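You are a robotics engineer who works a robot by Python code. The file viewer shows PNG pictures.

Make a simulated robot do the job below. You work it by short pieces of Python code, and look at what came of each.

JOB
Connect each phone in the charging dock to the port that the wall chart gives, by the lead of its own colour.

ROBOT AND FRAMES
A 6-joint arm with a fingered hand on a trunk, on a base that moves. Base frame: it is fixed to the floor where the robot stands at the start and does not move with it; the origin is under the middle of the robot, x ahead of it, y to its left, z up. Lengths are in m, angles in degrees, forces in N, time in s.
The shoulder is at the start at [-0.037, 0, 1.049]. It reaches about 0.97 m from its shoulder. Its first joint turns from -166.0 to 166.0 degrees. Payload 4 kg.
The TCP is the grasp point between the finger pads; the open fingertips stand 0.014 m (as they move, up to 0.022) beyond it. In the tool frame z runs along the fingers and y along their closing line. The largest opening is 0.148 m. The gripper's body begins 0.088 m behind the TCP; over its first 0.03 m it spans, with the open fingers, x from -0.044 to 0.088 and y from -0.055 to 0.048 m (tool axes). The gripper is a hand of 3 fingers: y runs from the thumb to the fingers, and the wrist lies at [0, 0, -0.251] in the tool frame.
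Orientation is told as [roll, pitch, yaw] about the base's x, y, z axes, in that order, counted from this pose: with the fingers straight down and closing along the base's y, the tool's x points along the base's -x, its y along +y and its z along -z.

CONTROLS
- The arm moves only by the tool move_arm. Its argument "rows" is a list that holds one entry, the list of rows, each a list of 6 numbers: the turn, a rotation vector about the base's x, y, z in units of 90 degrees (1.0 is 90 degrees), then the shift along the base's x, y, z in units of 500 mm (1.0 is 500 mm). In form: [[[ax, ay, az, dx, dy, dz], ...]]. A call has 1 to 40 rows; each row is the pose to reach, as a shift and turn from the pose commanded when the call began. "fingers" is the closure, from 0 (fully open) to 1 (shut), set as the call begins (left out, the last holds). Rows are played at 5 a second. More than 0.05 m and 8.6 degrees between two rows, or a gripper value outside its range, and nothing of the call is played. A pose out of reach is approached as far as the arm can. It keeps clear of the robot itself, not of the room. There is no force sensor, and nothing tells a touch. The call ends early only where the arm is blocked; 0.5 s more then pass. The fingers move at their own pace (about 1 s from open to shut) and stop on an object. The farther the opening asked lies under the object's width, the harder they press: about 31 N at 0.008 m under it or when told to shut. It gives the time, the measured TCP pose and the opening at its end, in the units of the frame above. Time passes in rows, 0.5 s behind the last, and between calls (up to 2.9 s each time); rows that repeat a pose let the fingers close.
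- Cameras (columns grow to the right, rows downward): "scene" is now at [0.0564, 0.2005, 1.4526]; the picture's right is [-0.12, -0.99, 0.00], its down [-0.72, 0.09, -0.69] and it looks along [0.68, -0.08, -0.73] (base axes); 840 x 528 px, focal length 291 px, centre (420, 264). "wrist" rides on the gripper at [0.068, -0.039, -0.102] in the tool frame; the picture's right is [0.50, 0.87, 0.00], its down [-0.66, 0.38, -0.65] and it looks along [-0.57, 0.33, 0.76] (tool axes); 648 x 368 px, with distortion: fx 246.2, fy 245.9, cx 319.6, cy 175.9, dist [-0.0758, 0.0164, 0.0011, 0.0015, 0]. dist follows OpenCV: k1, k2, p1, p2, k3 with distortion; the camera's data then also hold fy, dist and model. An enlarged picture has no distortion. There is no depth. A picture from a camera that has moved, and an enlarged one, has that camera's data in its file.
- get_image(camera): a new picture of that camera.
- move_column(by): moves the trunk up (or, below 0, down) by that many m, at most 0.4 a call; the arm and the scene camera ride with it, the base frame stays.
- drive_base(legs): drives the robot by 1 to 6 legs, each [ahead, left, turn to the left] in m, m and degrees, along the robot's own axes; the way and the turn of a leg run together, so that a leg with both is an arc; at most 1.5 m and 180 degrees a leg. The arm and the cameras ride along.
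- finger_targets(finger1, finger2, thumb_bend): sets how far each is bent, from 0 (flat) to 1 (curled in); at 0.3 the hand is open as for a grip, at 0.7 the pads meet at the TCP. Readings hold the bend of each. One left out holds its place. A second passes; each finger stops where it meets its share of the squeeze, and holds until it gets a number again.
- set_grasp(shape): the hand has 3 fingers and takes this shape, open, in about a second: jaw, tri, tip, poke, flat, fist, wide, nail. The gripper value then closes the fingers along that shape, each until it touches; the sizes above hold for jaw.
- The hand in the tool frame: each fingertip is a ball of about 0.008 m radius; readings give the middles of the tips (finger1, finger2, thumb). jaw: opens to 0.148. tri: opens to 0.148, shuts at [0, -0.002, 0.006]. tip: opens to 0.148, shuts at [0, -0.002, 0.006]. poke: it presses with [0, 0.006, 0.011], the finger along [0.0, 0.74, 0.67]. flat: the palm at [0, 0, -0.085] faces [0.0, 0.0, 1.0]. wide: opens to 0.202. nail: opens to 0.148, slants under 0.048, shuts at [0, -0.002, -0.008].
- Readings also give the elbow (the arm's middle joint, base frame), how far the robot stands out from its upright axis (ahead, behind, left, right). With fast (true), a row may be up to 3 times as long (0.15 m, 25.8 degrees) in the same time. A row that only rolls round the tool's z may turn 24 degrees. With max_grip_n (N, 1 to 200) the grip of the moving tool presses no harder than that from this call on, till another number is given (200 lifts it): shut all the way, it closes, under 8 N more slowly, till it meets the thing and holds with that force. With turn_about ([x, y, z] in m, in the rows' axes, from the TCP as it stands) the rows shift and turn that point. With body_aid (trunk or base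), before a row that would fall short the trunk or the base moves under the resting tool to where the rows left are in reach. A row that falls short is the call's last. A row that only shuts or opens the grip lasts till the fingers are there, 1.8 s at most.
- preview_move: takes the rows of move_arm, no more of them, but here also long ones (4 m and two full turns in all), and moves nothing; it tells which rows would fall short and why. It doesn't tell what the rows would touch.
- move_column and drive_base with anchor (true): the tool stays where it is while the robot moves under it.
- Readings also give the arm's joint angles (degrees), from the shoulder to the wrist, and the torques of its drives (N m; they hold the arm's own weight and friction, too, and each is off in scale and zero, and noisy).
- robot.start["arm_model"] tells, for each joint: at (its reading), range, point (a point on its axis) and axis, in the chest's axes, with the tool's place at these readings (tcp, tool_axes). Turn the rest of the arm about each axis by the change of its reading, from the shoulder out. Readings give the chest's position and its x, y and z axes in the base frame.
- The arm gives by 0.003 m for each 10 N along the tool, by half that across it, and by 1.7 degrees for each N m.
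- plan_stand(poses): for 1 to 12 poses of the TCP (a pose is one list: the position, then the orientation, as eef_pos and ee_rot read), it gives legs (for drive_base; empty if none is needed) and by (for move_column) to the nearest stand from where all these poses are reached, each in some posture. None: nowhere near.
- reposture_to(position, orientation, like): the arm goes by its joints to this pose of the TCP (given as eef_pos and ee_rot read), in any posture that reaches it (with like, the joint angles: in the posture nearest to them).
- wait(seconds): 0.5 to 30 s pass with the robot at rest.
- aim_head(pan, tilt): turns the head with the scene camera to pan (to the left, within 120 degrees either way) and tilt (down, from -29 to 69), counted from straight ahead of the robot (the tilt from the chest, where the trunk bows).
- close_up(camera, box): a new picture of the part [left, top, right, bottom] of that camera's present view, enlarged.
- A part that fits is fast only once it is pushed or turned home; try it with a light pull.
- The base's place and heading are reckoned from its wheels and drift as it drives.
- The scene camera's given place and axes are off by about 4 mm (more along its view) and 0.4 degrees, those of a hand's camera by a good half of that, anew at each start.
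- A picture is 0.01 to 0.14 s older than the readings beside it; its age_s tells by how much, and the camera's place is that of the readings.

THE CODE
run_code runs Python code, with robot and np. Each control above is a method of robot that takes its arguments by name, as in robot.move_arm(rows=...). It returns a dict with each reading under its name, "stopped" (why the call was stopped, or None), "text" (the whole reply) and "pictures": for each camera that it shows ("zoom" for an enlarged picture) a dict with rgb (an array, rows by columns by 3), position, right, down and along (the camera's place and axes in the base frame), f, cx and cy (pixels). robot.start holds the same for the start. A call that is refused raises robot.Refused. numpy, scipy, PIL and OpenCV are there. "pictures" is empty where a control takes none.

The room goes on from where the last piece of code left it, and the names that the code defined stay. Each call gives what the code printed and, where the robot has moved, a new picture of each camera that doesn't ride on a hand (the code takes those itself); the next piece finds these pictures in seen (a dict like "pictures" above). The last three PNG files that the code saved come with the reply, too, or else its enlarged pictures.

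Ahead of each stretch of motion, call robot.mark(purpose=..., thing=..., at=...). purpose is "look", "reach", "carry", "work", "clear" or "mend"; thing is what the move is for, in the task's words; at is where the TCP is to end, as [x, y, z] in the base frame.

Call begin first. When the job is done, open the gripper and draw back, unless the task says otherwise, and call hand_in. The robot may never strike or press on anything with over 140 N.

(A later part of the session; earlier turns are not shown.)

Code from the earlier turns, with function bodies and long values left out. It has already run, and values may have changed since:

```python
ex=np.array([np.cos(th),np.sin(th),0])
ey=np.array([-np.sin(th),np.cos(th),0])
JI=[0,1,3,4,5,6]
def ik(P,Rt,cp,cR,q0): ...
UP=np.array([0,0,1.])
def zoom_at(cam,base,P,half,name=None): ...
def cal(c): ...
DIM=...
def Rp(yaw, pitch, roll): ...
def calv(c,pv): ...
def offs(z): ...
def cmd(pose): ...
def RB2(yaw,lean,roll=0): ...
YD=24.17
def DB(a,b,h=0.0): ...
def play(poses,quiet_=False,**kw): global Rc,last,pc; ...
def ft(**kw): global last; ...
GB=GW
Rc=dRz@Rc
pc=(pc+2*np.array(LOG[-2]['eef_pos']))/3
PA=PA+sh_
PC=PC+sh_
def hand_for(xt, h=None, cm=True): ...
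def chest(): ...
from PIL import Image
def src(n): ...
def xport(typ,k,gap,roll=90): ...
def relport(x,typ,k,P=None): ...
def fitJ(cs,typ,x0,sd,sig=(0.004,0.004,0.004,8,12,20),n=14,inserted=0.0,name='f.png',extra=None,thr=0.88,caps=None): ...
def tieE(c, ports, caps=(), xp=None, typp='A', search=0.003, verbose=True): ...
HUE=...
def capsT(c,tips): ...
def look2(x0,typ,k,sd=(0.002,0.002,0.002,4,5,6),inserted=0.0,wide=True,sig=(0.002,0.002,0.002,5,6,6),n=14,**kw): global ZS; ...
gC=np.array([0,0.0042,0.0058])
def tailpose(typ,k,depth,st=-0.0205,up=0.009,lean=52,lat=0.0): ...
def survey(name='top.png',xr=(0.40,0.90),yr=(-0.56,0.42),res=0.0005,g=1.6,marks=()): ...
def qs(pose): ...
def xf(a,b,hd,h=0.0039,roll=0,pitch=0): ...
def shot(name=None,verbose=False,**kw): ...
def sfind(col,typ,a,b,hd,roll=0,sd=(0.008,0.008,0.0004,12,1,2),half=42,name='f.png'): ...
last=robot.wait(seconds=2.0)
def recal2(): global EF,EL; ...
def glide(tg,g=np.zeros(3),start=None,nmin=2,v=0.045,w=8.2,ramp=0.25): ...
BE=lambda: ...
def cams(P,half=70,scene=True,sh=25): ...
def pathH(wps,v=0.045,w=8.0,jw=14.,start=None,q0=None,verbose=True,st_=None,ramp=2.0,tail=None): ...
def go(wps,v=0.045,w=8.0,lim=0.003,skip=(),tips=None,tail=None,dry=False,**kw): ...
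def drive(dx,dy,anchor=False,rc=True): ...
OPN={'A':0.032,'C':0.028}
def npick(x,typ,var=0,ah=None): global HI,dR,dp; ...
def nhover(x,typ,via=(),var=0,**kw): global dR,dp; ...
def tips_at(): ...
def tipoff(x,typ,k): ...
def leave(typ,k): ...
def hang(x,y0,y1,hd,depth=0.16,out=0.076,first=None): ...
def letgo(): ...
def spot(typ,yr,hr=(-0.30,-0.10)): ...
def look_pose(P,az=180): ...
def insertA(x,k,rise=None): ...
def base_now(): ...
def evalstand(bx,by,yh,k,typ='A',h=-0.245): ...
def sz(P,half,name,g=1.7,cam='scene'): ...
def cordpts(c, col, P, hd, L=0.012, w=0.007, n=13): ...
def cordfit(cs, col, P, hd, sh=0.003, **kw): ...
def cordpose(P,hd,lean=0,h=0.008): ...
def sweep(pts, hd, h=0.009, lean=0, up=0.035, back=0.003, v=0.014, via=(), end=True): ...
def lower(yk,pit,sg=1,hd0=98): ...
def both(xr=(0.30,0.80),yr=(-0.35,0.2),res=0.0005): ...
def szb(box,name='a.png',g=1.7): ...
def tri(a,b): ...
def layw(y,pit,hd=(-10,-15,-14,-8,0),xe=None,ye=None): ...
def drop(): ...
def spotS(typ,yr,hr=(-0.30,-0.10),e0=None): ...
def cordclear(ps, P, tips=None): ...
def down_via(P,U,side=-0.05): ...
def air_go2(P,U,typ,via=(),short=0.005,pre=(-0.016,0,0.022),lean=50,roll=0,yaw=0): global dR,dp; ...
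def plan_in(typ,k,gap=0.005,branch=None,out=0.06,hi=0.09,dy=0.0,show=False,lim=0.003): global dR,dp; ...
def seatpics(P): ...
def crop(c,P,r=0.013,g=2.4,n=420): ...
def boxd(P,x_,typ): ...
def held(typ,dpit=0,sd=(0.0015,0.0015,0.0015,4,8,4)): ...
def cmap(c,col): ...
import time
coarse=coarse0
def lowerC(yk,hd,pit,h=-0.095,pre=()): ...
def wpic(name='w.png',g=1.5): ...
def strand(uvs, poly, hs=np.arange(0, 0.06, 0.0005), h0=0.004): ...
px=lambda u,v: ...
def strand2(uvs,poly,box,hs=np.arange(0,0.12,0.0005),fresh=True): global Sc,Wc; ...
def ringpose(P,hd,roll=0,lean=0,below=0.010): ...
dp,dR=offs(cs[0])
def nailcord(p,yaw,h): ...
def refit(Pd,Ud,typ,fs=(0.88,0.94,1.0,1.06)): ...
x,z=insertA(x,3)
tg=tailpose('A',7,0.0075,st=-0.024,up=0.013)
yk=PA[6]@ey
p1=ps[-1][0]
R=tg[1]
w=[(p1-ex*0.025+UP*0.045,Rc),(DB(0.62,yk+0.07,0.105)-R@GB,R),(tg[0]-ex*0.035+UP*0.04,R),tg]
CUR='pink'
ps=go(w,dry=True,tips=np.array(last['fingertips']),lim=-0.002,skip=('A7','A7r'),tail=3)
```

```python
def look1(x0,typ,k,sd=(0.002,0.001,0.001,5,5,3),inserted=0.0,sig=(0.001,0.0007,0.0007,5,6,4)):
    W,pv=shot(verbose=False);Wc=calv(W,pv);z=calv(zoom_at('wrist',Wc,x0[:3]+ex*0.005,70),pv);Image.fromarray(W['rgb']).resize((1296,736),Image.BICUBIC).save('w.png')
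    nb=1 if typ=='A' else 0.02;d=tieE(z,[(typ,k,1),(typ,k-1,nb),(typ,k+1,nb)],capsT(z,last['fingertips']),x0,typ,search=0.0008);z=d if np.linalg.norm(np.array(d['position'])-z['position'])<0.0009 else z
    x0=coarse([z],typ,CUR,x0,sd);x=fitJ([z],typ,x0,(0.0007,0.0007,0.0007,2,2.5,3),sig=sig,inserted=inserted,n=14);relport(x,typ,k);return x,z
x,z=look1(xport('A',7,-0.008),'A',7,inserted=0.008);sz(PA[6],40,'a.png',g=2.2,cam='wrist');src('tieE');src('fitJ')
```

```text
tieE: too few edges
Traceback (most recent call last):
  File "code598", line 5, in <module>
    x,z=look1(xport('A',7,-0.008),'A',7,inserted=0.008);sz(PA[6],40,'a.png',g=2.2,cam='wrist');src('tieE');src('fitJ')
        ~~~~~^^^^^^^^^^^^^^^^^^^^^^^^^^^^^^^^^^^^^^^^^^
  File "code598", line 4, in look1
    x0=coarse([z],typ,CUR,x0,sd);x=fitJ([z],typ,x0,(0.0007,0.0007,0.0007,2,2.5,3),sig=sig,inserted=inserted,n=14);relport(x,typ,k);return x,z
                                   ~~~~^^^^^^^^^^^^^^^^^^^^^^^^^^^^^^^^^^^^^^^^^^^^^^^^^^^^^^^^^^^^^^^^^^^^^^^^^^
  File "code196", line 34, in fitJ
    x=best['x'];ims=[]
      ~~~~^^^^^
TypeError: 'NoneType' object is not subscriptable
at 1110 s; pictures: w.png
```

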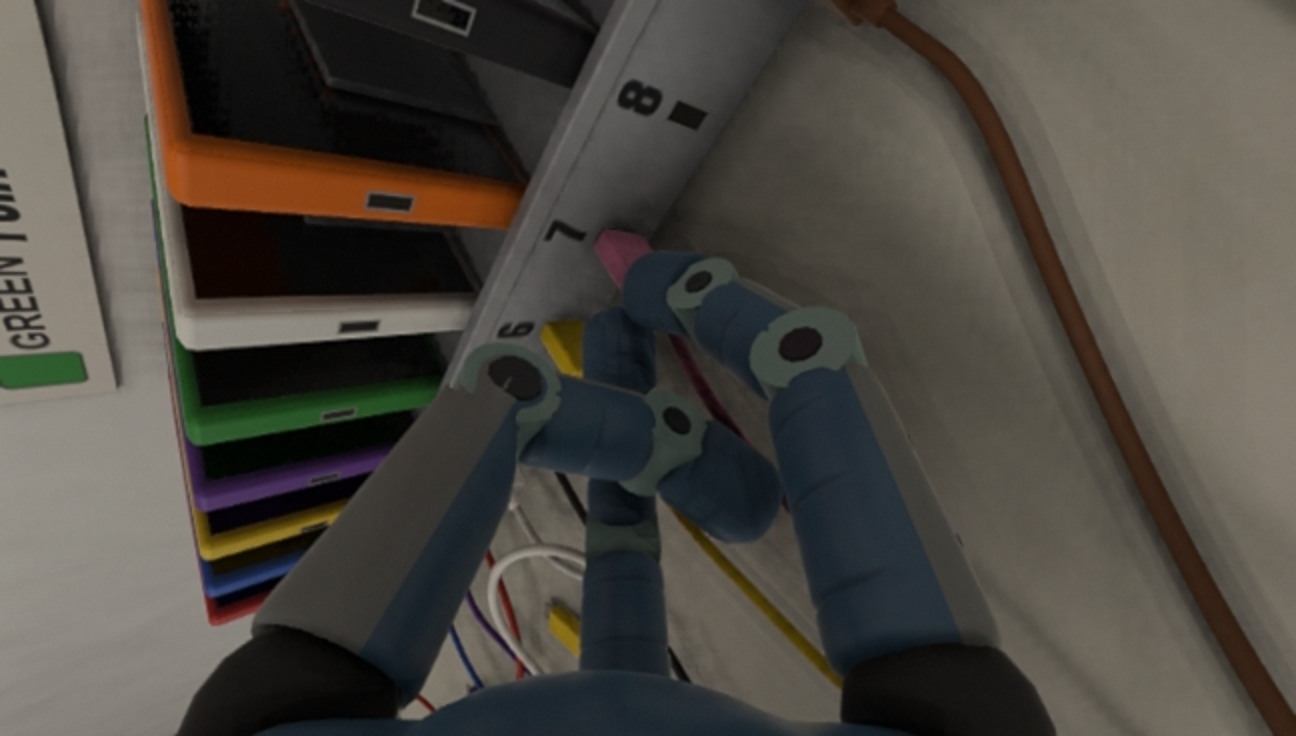

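```python
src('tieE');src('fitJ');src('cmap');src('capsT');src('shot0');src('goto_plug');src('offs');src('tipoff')
zz=sz(PA[6],60,'a.png',g=2.2,cam='wrist');m=cmap(zz,'pink');print(m.max(),(m>0.2).mean(),HUE)
```

```text
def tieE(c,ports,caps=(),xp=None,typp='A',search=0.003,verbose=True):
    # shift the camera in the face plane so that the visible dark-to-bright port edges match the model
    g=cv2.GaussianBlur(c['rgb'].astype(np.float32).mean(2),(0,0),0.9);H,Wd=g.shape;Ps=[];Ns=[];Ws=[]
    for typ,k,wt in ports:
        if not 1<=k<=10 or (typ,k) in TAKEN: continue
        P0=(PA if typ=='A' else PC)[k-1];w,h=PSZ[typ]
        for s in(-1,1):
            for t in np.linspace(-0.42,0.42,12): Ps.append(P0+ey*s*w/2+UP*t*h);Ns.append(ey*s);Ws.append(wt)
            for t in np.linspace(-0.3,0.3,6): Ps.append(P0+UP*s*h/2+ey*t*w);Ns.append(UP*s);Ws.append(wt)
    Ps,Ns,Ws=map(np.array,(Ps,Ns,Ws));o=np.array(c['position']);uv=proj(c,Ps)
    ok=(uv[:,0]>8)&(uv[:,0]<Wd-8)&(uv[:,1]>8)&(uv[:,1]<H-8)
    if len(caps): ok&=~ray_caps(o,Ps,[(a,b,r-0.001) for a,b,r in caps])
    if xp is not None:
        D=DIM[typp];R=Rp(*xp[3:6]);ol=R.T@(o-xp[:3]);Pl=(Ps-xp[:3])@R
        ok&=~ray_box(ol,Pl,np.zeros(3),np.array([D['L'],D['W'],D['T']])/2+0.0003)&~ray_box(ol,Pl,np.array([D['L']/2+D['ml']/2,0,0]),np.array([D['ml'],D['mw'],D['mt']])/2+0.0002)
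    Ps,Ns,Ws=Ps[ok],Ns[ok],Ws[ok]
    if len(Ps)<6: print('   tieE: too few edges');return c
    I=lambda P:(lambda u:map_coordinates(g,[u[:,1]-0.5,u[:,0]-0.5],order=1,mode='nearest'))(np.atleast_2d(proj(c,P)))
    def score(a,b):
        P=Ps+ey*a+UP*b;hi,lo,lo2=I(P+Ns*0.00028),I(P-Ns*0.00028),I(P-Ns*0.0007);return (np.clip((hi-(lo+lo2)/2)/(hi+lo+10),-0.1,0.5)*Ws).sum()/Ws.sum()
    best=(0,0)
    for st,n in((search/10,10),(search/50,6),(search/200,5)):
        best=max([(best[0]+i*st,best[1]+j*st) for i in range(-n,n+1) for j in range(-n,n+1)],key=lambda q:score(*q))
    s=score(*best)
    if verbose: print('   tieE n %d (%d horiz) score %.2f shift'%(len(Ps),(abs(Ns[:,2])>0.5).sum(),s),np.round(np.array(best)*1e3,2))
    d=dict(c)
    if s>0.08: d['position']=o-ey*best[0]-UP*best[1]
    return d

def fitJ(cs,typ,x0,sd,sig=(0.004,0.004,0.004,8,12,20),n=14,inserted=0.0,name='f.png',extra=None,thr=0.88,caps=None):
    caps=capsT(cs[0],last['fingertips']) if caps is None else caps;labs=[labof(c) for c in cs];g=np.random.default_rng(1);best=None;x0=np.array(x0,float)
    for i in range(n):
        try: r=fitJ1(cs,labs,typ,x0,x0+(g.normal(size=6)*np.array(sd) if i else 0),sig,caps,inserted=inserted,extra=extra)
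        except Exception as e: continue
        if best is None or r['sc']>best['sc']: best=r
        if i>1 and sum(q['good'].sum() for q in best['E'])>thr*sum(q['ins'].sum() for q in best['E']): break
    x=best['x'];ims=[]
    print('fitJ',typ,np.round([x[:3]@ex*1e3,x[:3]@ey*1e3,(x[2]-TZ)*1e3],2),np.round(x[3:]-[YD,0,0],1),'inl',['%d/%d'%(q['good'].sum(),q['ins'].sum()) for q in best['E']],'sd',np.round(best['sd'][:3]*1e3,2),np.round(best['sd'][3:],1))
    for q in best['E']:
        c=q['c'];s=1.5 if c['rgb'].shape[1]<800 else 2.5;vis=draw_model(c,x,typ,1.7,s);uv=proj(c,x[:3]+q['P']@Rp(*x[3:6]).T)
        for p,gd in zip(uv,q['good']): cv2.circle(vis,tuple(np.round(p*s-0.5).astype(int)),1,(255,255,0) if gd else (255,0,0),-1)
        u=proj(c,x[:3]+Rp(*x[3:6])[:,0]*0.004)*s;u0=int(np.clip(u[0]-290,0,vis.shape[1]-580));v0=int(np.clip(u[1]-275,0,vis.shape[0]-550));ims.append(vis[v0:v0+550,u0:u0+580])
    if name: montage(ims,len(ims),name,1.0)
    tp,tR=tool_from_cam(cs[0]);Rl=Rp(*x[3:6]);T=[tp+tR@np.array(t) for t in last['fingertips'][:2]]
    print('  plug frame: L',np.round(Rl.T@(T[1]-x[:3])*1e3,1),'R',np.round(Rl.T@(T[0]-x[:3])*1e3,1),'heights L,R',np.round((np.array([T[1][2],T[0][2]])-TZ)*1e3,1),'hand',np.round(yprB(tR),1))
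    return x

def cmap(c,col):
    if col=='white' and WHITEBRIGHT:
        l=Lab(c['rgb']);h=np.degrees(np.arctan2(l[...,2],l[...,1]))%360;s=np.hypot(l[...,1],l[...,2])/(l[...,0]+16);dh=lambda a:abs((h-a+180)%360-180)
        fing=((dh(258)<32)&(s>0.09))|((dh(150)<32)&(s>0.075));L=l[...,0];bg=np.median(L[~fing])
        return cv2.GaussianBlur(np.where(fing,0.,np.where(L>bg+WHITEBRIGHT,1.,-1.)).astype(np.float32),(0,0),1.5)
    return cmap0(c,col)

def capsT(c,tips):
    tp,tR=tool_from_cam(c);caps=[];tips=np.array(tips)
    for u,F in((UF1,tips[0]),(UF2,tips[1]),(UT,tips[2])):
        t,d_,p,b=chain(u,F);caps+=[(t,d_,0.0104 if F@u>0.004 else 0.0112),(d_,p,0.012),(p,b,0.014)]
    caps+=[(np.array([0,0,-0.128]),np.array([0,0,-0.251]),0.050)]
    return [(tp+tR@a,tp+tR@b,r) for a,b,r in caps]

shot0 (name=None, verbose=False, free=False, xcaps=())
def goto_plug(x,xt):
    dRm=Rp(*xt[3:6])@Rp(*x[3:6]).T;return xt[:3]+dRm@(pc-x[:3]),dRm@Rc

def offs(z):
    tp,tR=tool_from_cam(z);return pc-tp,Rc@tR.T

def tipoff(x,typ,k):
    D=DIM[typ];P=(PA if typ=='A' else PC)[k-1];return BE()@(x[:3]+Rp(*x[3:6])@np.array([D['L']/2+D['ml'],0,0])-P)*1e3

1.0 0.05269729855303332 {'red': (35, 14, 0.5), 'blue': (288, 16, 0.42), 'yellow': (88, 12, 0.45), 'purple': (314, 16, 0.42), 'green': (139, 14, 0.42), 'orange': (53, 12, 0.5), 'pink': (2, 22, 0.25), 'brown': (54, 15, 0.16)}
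at 1110 s; pictures: a.png
```

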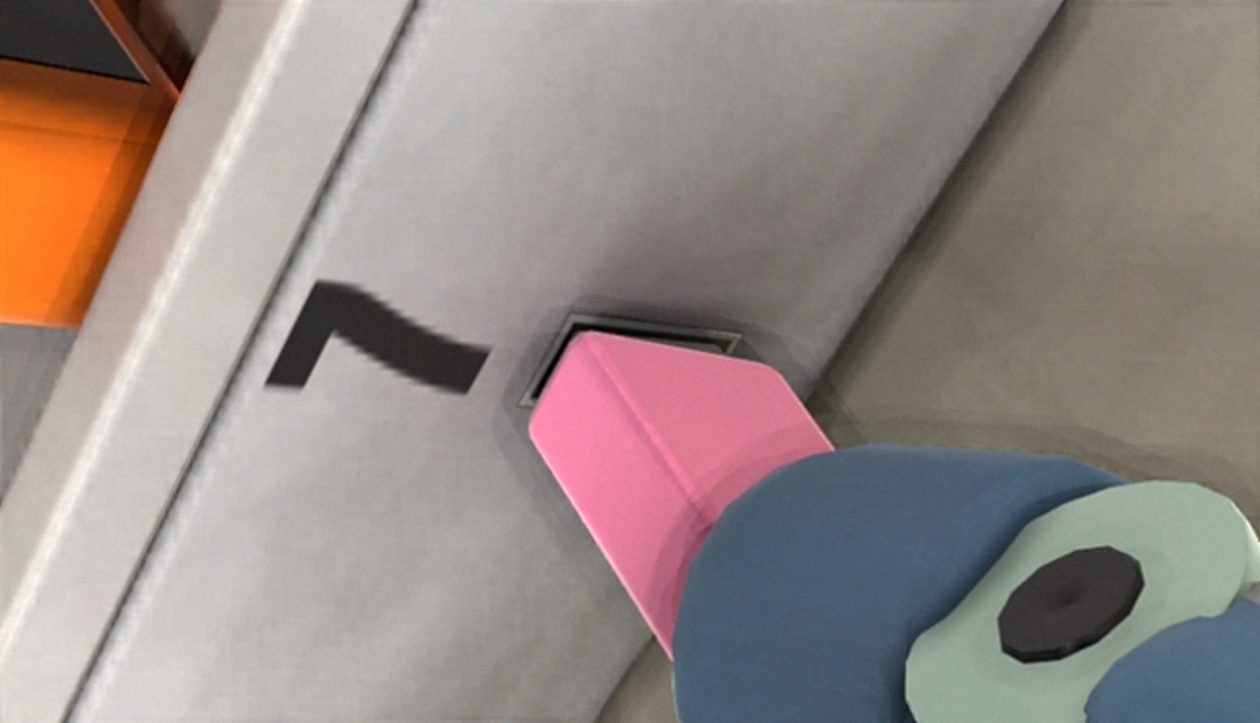

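```python
def seat0(x,z,typ,k,L=None,up=0.009,st=-0.0205,dz=-0.0042,over=None,fs=(0.14,0.36,0.58,0.78,0.92,1)):
    global dp,dR
    dp,dR=offs(z);R=RB2(YD,52,0);P=x[:3]+Rp(x[3],x[4],0)@np.array([st,0,up]);tg=cmd((P-R@gC,R));ml=DIM[typ]['ml']
    if np.linalg.norm(tg[0]-pc)>0.0008: play(glide(tg,gC,nmin=2))
    ft(finger1=0.70,finger2=0.70);P0=(PA if typ=='A' else PC)[k-1];c=ey*((P0-P)@ey)+UP*(P0[2]+up+dz-P[2]);p0=pc.copy()
    if L is None: L=(xport(typ,k,-ml)[:3]+ex*st-P)@ex*1e3+((12.6 if typ=='A' else 9) if over is None else over)
    robot.mark(purpose='work',thing='%s lead, press the plug home'%CUR,at=(p0+ex*L*1e-3).tolist());print('L',round(L,1),'c',np.round(BE()@c*1e3,1))
    play([(p0+ex*L*1e-3*f_+c*f_,Rc) for f_ in fs])
x=xport('A',7,-0.007);seat0(x,zz,'A',7);sz(PA[6],60,'a.png',g=2.2,cam='wrist')
try: x,z=look1(xport('A',7,-0.009),'A',7,inserted=0.009)
except Exception as e: print(e)
```

```text
t 1110.5 tips [[6.7, 1.5, 7.1], [-6.5, 0.5, 6.0], [-0.1, 26.4, -43.0]] q [37, 43, 59, -115, -36, -77] tq [1.96, -26.38, -8.19, 1.0, 0.26, 0.12] err [-1.9 -0.7  0.5]
t 1111.7 bend [0.71, 0.71, 1.0] tips [[7.4, 0.6, 4.8], [-6.2, -0.1, 5.1], [0.5, 27.7, -40.7]] 
L 14.6 c [-0.   0.  -4.2]
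t 1113.5 tips [[11.5, 8.3, 9.2], [-9.1, -2.3, 6.4], [0.0, 27.3, -42.6]] q [36, 46, 54, -118, -37, -73] tq [4.01, -26.47, -8.16, 0.69, 0.45, 0.12] err [0.6 0.3 0.4]
   tieE: too few edges
fitJ A [ 712.37 -137.06   15.39] [-0.3  8.1 90.8] inl ['73/74'] sd [0.09 0.26 0.26] [0.3 0.5 0.5]
  plug frame: L [ -0.7   5.6 -10.1] R [-6.2 -3.4 10.7] heights L,R [21. 11.] hand [26.5 51.9 -0.3]
  tip rel port: ahead 7.23 left -0.81 up 1.77 | yaw -0.3 pitch 8.1 roll 90.8
at 1113 s; pictures: scene, a.png, w.png, f.png
```

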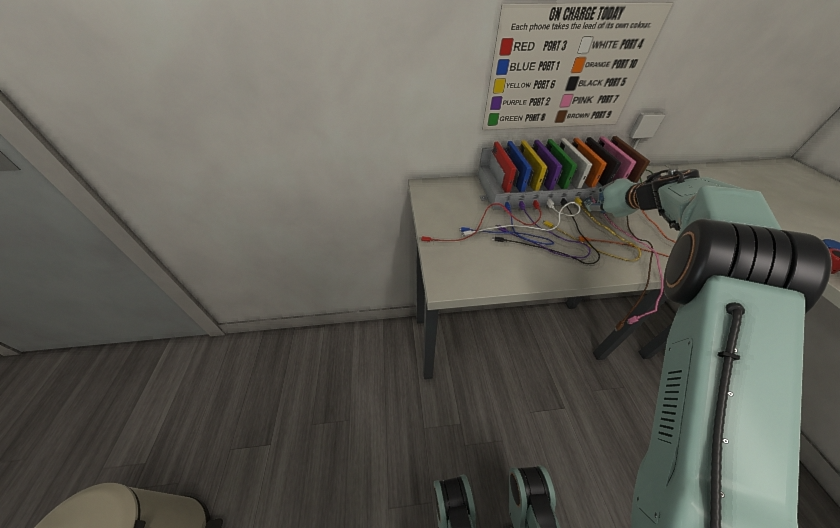

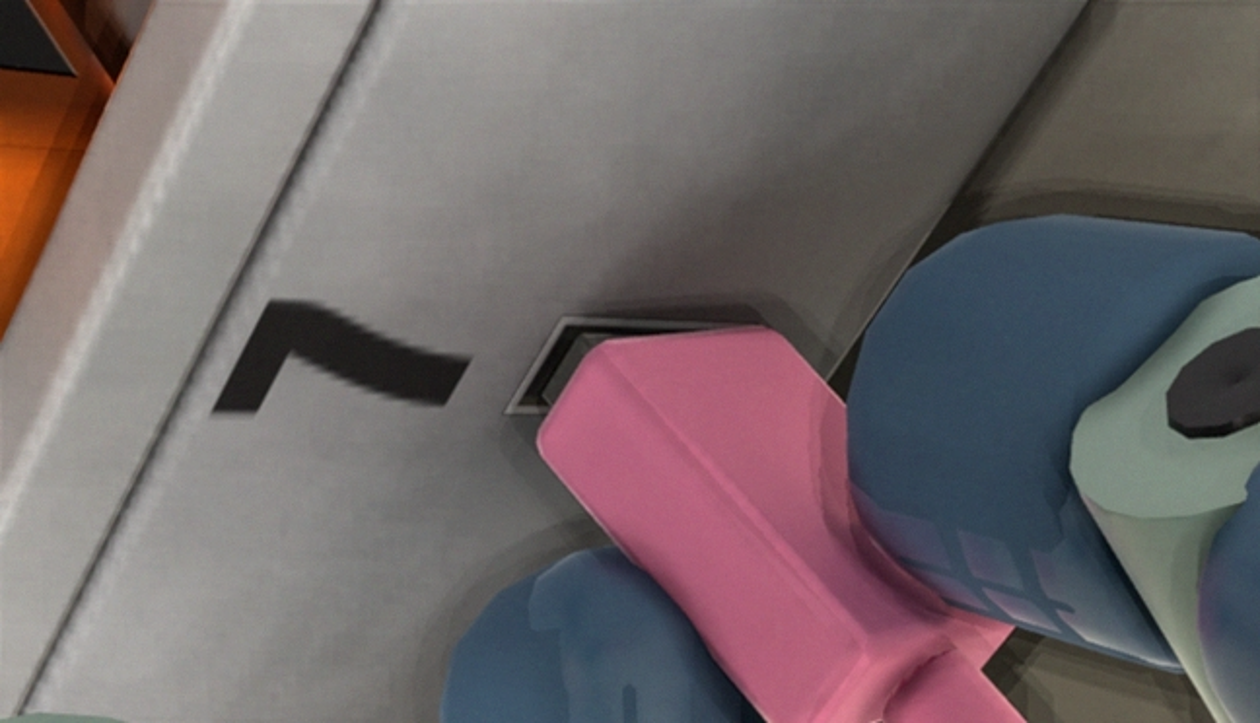

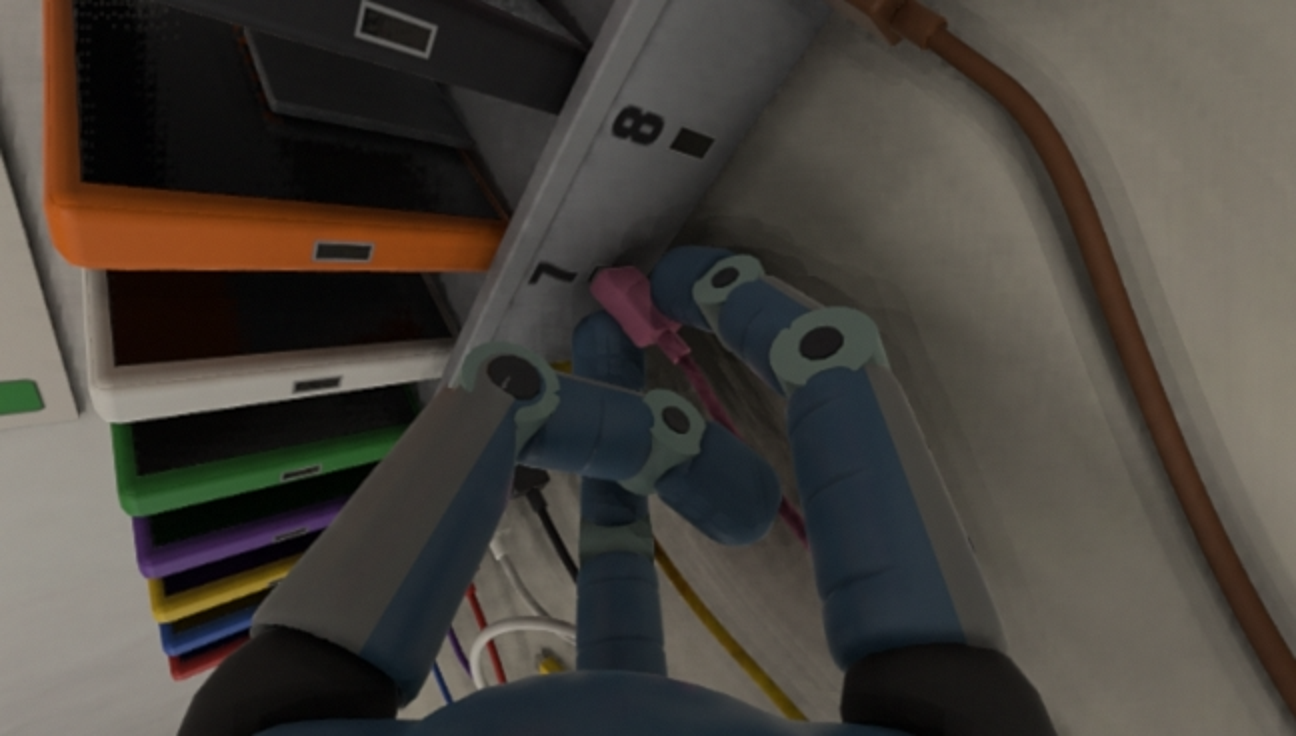

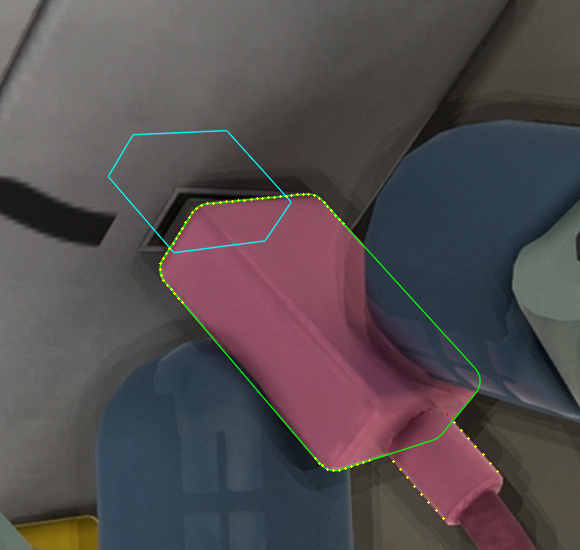

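```python
robot.mark(purpose='mend',thing='pink lead, dock plug',at=tailpose('A',7,0.007)[0].tolist())
ft(finger1=0.655,finger2=0.655);c=cams(PA[6]-ex*0.015,scene=False)[0];dp,dR=offs(c)
ps=glide(tailpose('A',7,0.007,up=0.006),gC,nmin=4);play(ps)
x,z=look1(xport('A',7,-0.007),'A',7,inserted=0.007)
seat0(x,z,'A',7);sz(PA[6],60,'a.png',g=2.2,cam='wrist')
try: x,z=look1(xport('A',7,-0.009),'A',7,inserted=0.009)
except Exception as e: print(e)
```

```text
t 1114.8 bend [0.65, 0.66, 1.0] tips [[15.2, 9.1, 6.0], [-13.9, 7.9, 6.1], [0.6, 27.0, -40.7]] 
t 1116.2 tips [[15.2, 9.1, 6.0], [-14.8, 8.1, 5.7], [0.5, 29.1, -38.2]] q [37, 43, 59, -115, -36, -77] tq [4.43, -26.04, -8.42, 0.63, 0.12, 0.14] err [0.3 1.8 0.3]
   tieE: too few edges
fitJ A [ 712.17 -137.07   15.71] [-0.4  7.3 90.5] inl ['112/114'] sd [0.15 0.31 0.32] [0.3 0.4 0.3]
  plug frame: L [-22.3   6.6 -16.3] R [-22.6   6.1  13.7] heights L,R [19.6 18.7] hand [26.4 51.9 -0.3]
  tip rel port: ahead 7.07 left -0.83 up 1.80 | yaw -0.4 pitch 7.3 roll 90.5
t 1117.1 tips [[15.2, 9.1, 6.0], [-14.8, 8.1, 5.7], [0.5, 29.1, -38.2]] q [37, 43, 59, -114, -37, -78] tq [3.95, -27.11, -8.56, 0.65, 0.25, 0.14] err [ 2.4  1.1 -0.9]
t 1118.0 bend [0.69, 0.7, 1.0] tips [[8.7, 4.4, 6.7], [-7.1, 4.1, 6.1], [0.2, 28.3, -38.1]] 
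L 15.3 c [-0.   0.6 -0.7]
t 1119.5 tips [[8.7, 4.4, 6.7], [-8.2, 4.1, 5.8], [-0.3, 26.9, -42.8]] q [37, 45, 55, -118, -38, -74] tq [-3.05, -27.85, -12.02, 2.62, 1.02, 0.12] err [-3.8 -3.6  3.1]
   tieE: too few edges
fitJ A [ 714.8  -136.21   15.91] [ 0.6 -0.4 87.5] inl ['58/67'] sd [0.23 0.46 0.46] [0.8 0.9 0.8]
  plug frame: L [-16.2   8.2  -5.9] R [-15.8   6.7  10.9] heights L,R [24.  23.1] hand [26.7 51.9  0.1]
  tip rel port: ahead 9.86 left 0.39 up -0.73 | yaw 0.6 pitch -0.4 roll 87.5
at 1119 s; pictures: scene, a.png, w.png, f.png
```

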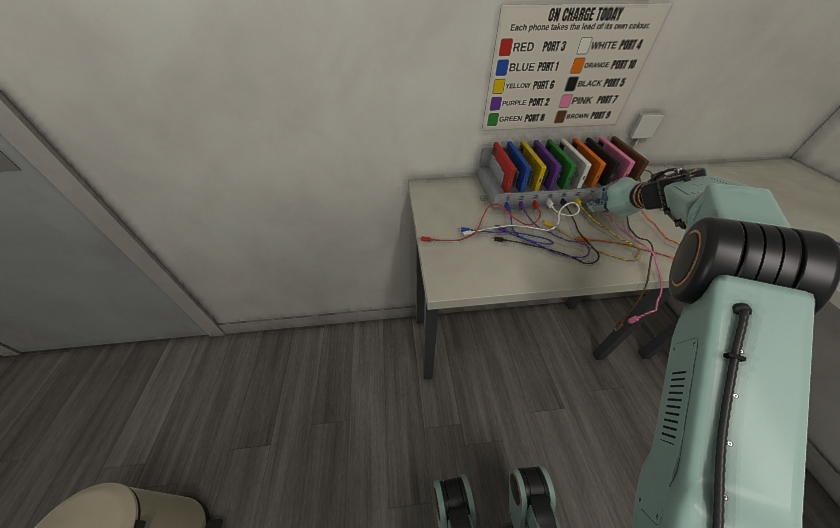

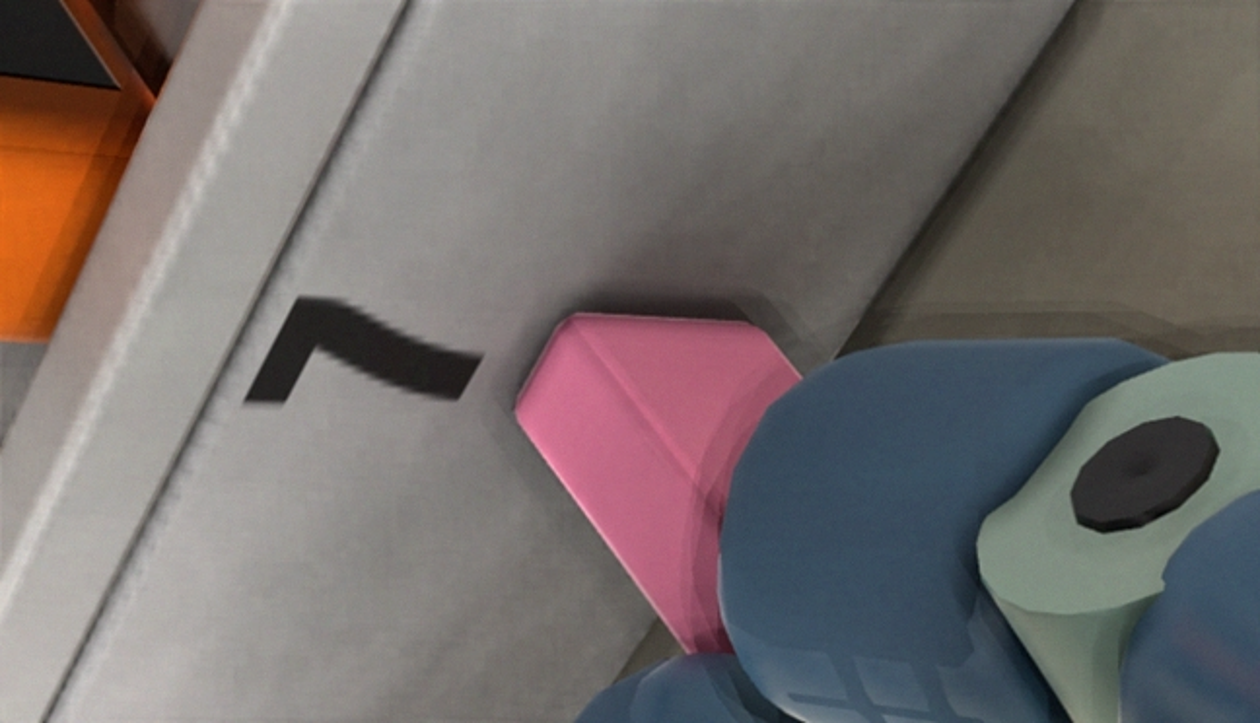

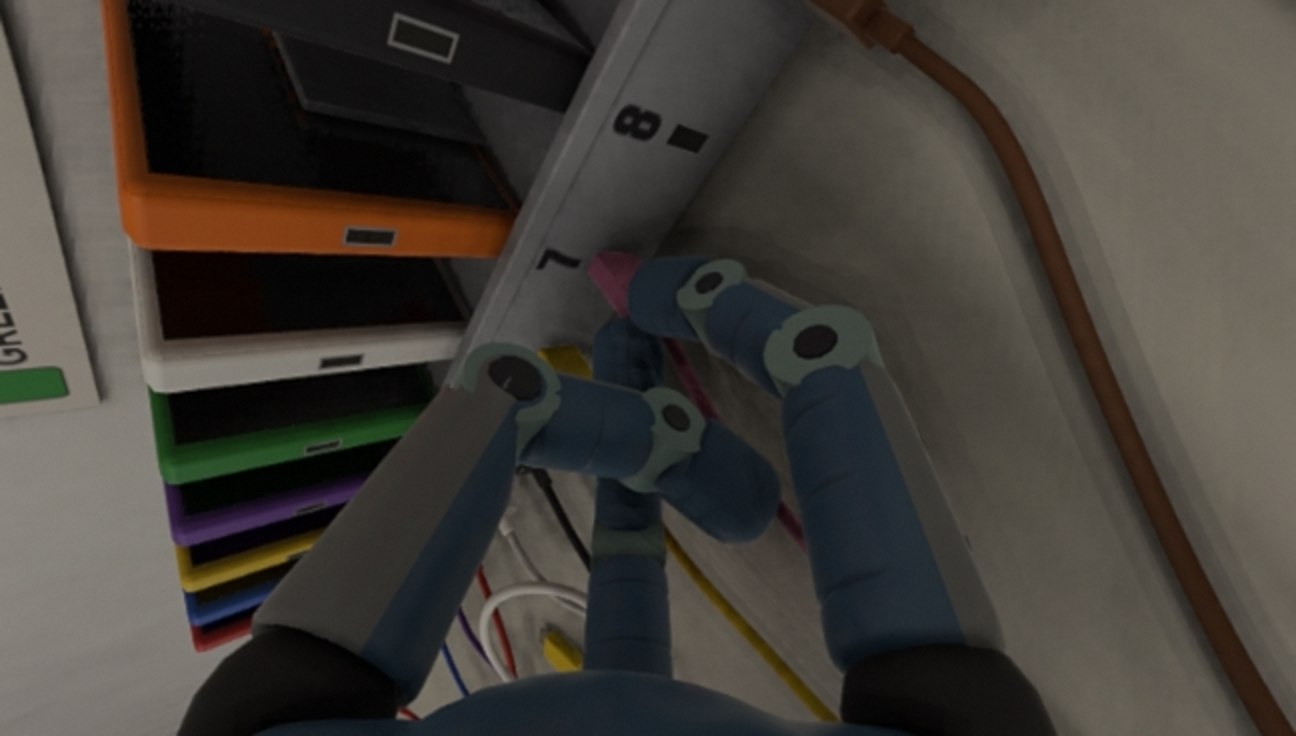

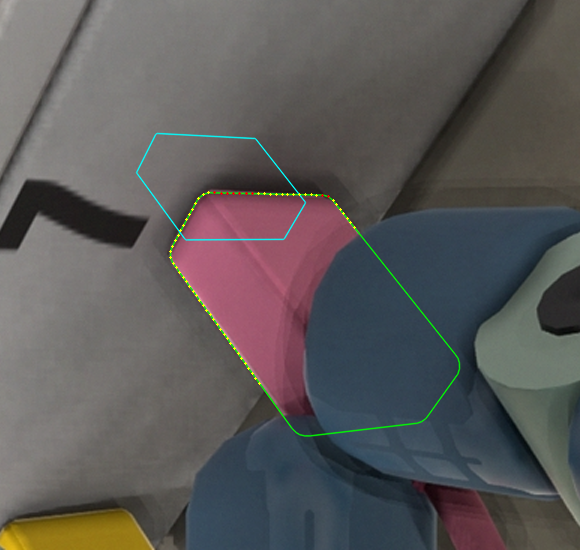

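```python
ps=leave('A',7);robot.mark(purpose='clear',thing='pink lead',at=ps[-1][0].tolist());play(ps);CUR='red'
R1=RB2(YD+215,0,0);tg=(DB(0.52,0.14,0.15)-R1@GB,R1);q=qs(tg);print(q)
ps=go([(pc-ex*0.04+UP*0.06,Rc),tg],dry=True,tips=np.array(last['fingertips']));print(np.round(pathH.q[::3]).astype(int))
robot.mark(purpose='reach',thing='red lead, phone plug',at=DB(0.6,0.345,0.02).tolist());play(ps[:3]);play(ps[3:],fingers=1-OPN['C']/0.148)
b0=base_now();drive(-0.03-b0[0],0.305-b0[1]);recal2()
survey('top.png',xr=(0.40,0.76),yr=(-0.15,0.40),res=0.0005);print(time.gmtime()[3:5])
```

```text
t 1120.5 tips [[6.8, -0.4, 5.4], [-6.9, -0.1, 4.2], [-0.1, 26.9, -44.0]] q [38, 40, 61, -115, -38, -77] tq [4.12, -25.78, -8.58, 0.61, 0.11, 0.12] err [2.1 0.2 0.1]
[[12, 17, 64, 3, 85, -47]]
rows 24 way [[38, 40, 62, -115, -38, -77], [41, 31, 68, -116, -42, -76], [12, 17, 64, 3, 85, -47]] J2min -5 J3 62 116 |J5|min 0
clearance all > 12 mm
[[  39   38   63 -115  -39  -77]
 [  42   21   83 -113  -39  -74]
 [  39    6  105  -97  -24  -69]
 [  29   -2  115  -77   -4  -64]
 [  18   -5  114  -57   17  -60]
 [  11   -3  104  -38   38  -56]
 [   9    4   89  -20   58  -52]
 [  11   13   71   -3   78  -48]]
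t 1121.6 tips [[6.8, -0.4, 5.4], [-6.9, -0.1, 4.2], [-0.4, 26.4, -42.6]] q [42, 29, 71, -116, -42, -76] tq [4.32, -22.96, -8.63, 0.75, 0.14, 0.14] err [1.5 1.2 0.3]
t 1126.3 tips [[17.5, 10.4, -8.6], [-16.8, 9.7, -8.5], [-0.1, -20.2, -8.3]] q [12, 18, 64, 3, 85, -47] tq [1.93, -20.84, -7.4, 0.05, 0.0, 0.07] err [2.3 1.2 0.2]
t 1127.9 None base [-0.1633, 0.2622, 26.7] q [12, 18, 64, 3, 85, -47]
base at -0.029 0.308
n 6 d ex mm 0.4 d ey mm 0.74 yaw deg 0.039 sd [0.1431 0.2619]
recal n 6 YD 26.513 D0 0.7256 L0 0.1157
(14, 14)
at 1128 s; pictures: scene, top.png
```

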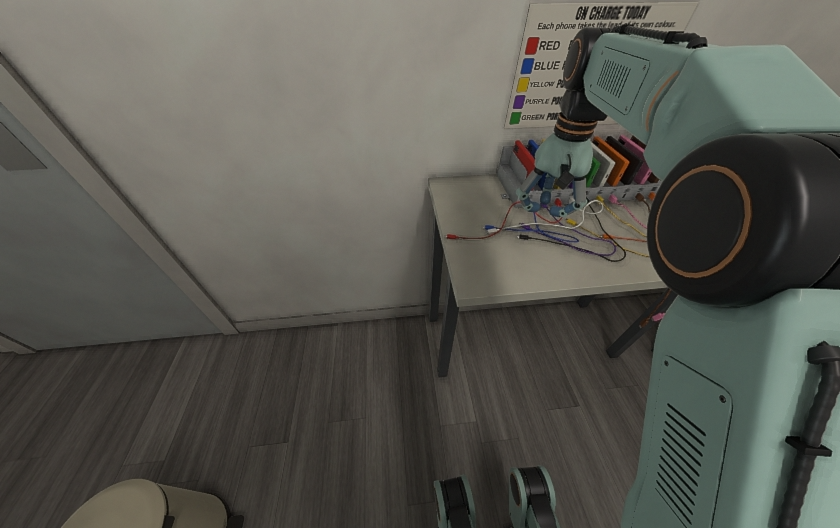

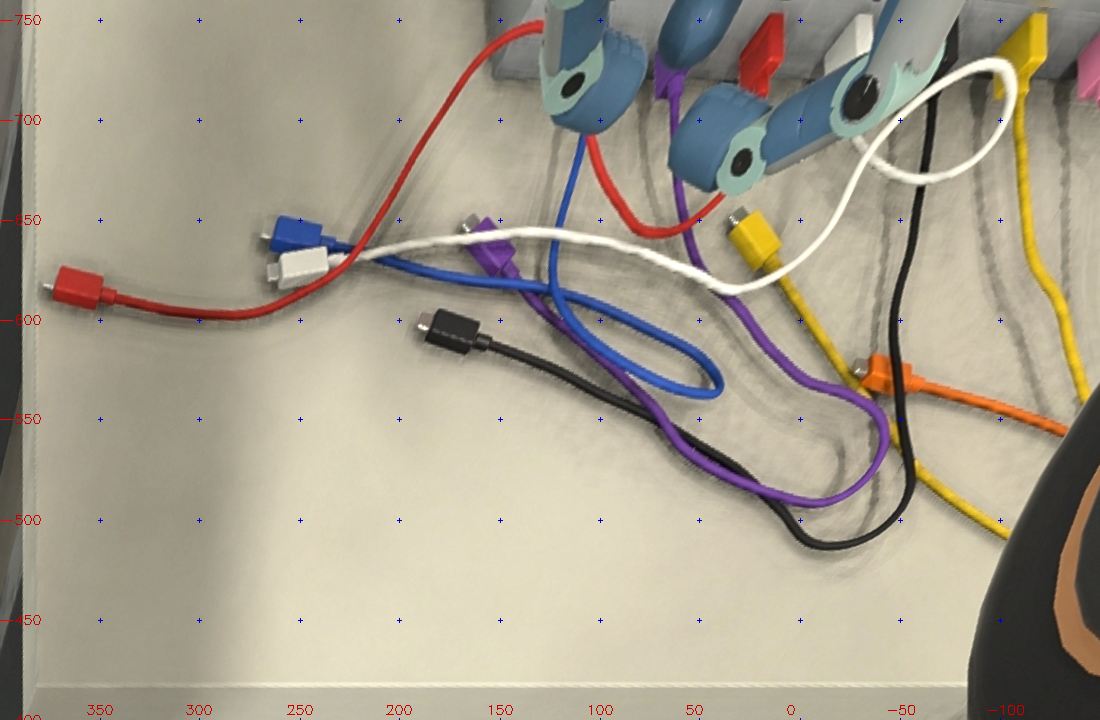

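```python
x=sfind('red','C',0.613,0.360,80,roll=90,half=25,name='b.png');sz(x[:3],14,'a.png')
S=robot.get_image(camera='scene')['pictures']['scene'];zs=cal(zoom_at('scene',cal(S),x[:3],14));x1=coarse([zs],'C','red',x,(0.001,0.001,0.0005,4,5,15),prior=0.1);x1=fitJ([zs],'C',x1,(0.0005,0.0005,0.0003,2,2.5,4),sig=(0.002,0.002,0.0006,6,6,15),caps=[])
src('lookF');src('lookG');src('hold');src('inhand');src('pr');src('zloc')
```

```text
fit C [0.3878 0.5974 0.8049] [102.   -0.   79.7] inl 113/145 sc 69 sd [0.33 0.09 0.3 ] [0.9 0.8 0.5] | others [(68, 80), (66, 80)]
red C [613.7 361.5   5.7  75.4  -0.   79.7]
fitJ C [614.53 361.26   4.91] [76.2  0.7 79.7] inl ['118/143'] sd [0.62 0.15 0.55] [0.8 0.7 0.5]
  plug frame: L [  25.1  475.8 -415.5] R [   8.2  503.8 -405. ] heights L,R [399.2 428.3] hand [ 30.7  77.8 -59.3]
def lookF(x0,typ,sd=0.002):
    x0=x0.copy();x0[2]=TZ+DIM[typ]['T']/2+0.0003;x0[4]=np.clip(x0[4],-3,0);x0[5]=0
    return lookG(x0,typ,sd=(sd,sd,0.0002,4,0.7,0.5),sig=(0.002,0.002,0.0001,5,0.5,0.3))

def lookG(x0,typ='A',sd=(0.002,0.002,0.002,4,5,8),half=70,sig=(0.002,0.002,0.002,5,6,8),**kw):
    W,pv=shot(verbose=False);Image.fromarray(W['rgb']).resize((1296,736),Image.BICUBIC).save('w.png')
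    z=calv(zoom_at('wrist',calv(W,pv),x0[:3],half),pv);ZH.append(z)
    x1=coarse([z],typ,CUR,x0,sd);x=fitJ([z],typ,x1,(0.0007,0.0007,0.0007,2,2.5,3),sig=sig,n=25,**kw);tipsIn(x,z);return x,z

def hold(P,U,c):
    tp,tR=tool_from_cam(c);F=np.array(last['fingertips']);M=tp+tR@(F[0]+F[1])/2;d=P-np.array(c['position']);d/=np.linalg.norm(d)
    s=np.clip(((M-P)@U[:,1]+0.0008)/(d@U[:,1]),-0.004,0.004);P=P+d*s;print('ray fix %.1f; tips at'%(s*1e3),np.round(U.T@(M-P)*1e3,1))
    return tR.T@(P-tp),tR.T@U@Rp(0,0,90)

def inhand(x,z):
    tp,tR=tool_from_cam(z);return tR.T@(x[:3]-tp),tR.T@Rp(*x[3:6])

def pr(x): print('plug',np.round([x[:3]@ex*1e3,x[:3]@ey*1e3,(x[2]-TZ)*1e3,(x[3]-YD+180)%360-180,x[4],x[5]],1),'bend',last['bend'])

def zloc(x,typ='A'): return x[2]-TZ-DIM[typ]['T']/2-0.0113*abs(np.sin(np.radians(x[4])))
at 1128 s; pictures: b.png, a.png, f.png
```

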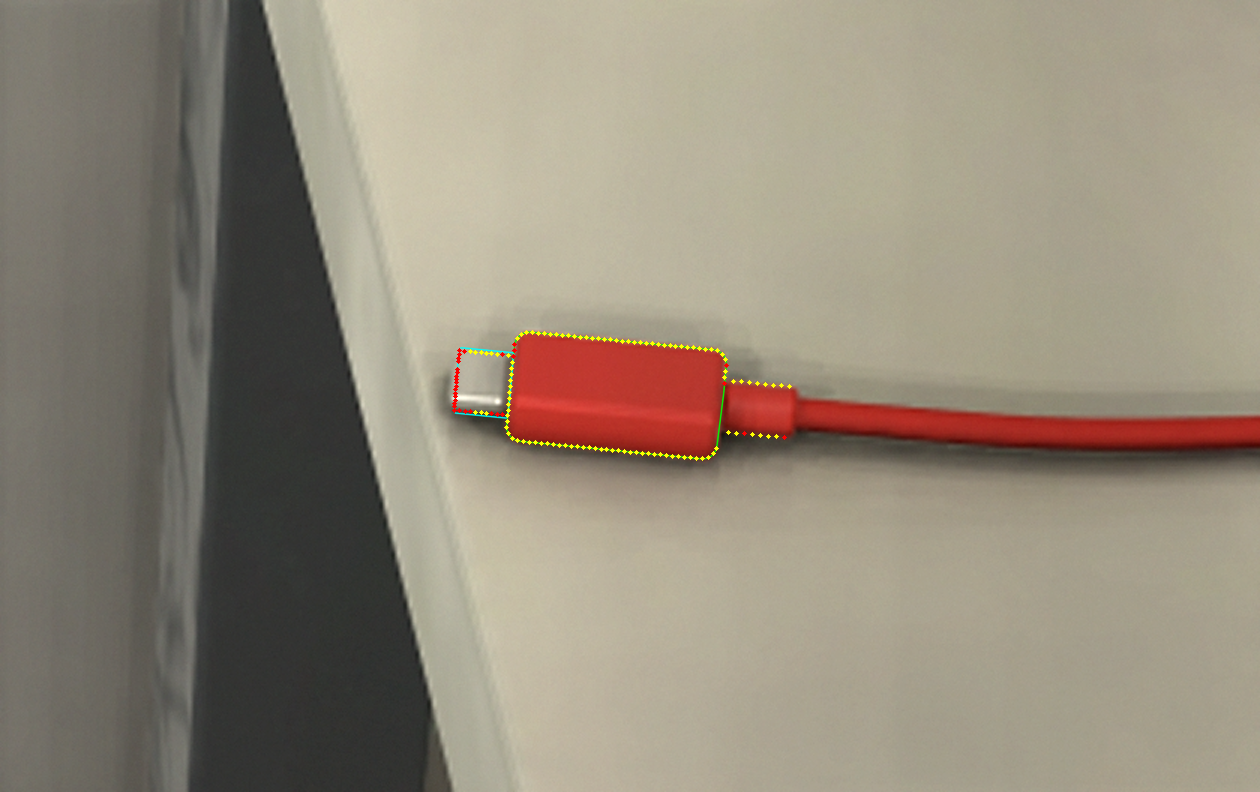

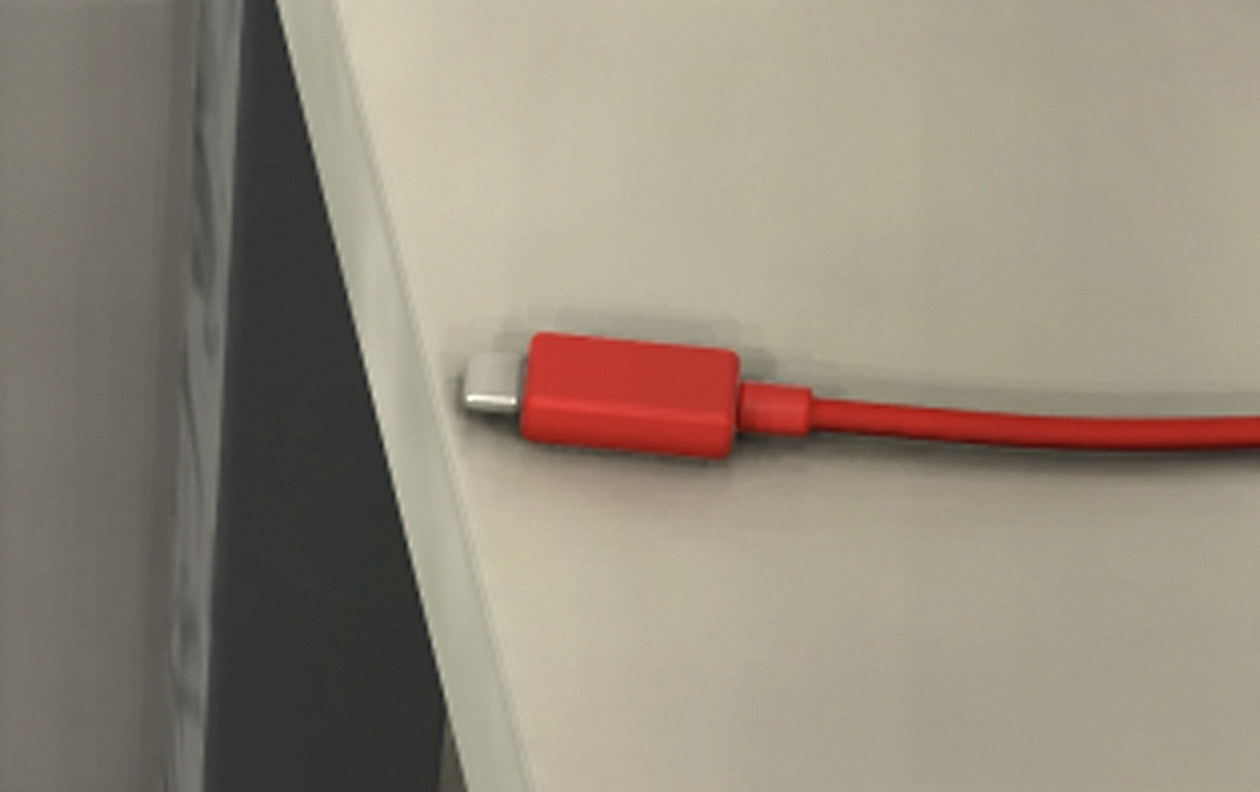

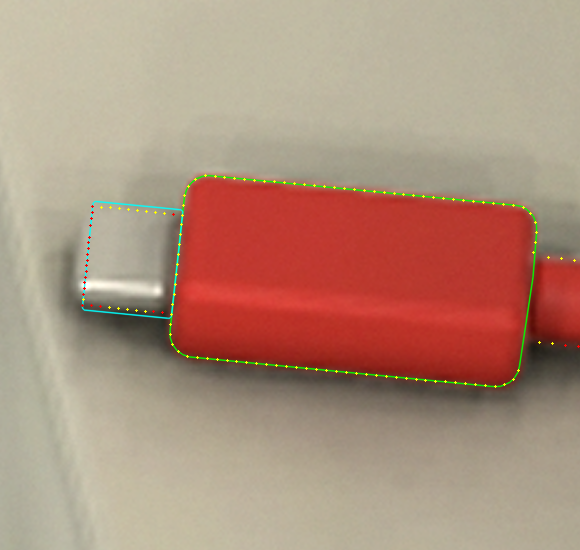

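```python
x=sfind('red','C',0.616,0.361,76,half=25)
x,z=nhover(x,'C',var=120)
assert abs(x[5])<6 and abs(x[4])<7
x,z=npick(x,'C',var=120);pit=x[4]
def hangpath(pts,yk,hd,pit,h=-0.105,tilt=32,e=0.372):
    w=[hand_for(xf(a,b,hd_,h_,0,pit+t)) for a,b,hd_,h_,t in pts]+[DB(0.348,yk,0.03),DB(0.347,yk,-0.04),hand_for(xf(e,yk,hd,h,0,pit-tilt))]
    w=[u if len(u)==2 else tuple(u) for u in w]
    ps=go(w,v=0.032,w=7,dry=True,tips=np.array(last['fingertips']),lim=0.006);return ps
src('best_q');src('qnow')
ps=hangpath([(0.54,0.32,105,0.10,8),(0.42,0.21,140,0.14,5)],0.11,160,pit);print(np.round(pathH.q[::3]).astype(int))
```

```text
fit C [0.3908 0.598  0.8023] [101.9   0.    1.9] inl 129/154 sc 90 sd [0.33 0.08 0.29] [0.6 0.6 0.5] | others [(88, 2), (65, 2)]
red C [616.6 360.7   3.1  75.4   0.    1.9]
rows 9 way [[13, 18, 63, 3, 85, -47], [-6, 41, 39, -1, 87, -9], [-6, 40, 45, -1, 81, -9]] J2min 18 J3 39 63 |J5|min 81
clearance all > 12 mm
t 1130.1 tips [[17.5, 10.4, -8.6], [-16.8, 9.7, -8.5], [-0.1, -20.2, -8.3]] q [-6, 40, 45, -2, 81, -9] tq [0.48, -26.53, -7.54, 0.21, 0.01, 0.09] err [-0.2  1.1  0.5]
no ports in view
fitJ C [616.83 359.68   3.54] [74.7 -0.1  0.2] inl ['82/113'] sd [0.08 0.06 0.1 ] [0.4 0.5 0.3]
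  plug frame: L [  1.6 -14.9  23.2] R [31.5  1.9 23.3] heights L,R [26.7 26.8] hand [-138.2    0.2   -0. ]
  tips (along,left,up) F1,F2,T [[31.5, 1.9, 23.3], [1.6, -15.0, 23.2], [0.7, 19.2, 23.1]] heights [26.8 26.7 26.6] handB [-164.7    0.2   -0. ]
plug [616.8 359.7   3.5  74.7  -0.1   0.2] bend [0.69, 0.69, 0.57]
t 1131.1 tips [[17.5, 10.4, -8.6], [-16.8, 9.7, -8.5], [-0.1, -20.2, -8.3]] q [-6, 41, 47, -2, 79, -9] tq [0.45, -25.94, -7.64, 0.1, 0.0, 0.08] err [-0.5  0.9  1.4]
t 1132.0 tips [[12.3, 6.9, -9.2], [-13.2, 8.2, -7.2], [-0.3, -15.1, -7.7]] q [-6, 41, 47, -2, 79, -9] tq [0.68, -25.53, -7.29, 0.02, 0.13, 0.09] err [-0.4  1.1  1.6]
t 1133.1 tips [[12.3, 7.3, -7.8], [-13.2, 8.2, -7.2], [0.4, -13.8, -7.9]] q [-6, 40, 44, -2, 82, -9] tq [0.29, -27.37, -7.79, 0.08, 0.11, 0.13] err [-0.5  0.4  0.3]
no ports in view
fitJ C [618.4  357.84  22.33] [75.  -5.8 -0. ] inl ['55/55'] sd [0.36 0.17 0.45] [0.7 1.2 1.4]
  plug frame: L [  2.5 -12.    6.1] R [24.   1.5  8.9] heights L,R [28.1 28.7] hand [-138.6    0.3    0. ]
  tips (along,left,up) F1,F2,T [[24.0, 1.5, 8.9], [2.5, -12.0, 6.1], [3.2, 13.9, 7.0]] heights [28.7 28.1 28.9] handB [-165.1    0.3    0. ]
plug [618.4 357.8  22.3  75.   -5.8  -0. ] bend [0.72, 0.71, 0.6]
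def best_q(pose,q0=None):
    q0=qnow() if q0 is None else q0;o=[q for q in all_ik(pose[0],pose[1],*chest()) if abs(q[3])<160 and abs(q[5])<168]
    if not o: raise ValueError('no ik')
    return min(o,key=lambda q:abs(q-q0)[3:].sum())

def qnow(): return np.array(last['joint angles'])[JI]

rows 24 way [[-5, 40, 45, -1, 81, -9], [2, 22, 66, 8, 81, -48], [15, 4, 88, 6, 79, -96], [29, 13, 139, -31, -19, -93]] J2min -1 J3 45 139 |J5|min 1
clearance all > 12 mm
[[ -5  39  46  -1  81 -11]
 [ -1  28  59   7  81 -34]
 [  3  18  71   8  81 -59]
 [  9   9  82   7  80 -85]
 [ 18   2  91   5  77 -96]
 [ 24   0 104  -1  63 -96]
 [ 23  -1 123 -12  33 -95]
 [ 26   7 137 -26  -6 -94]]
at 1133 s; pictures: scene, w.png, f.png
```

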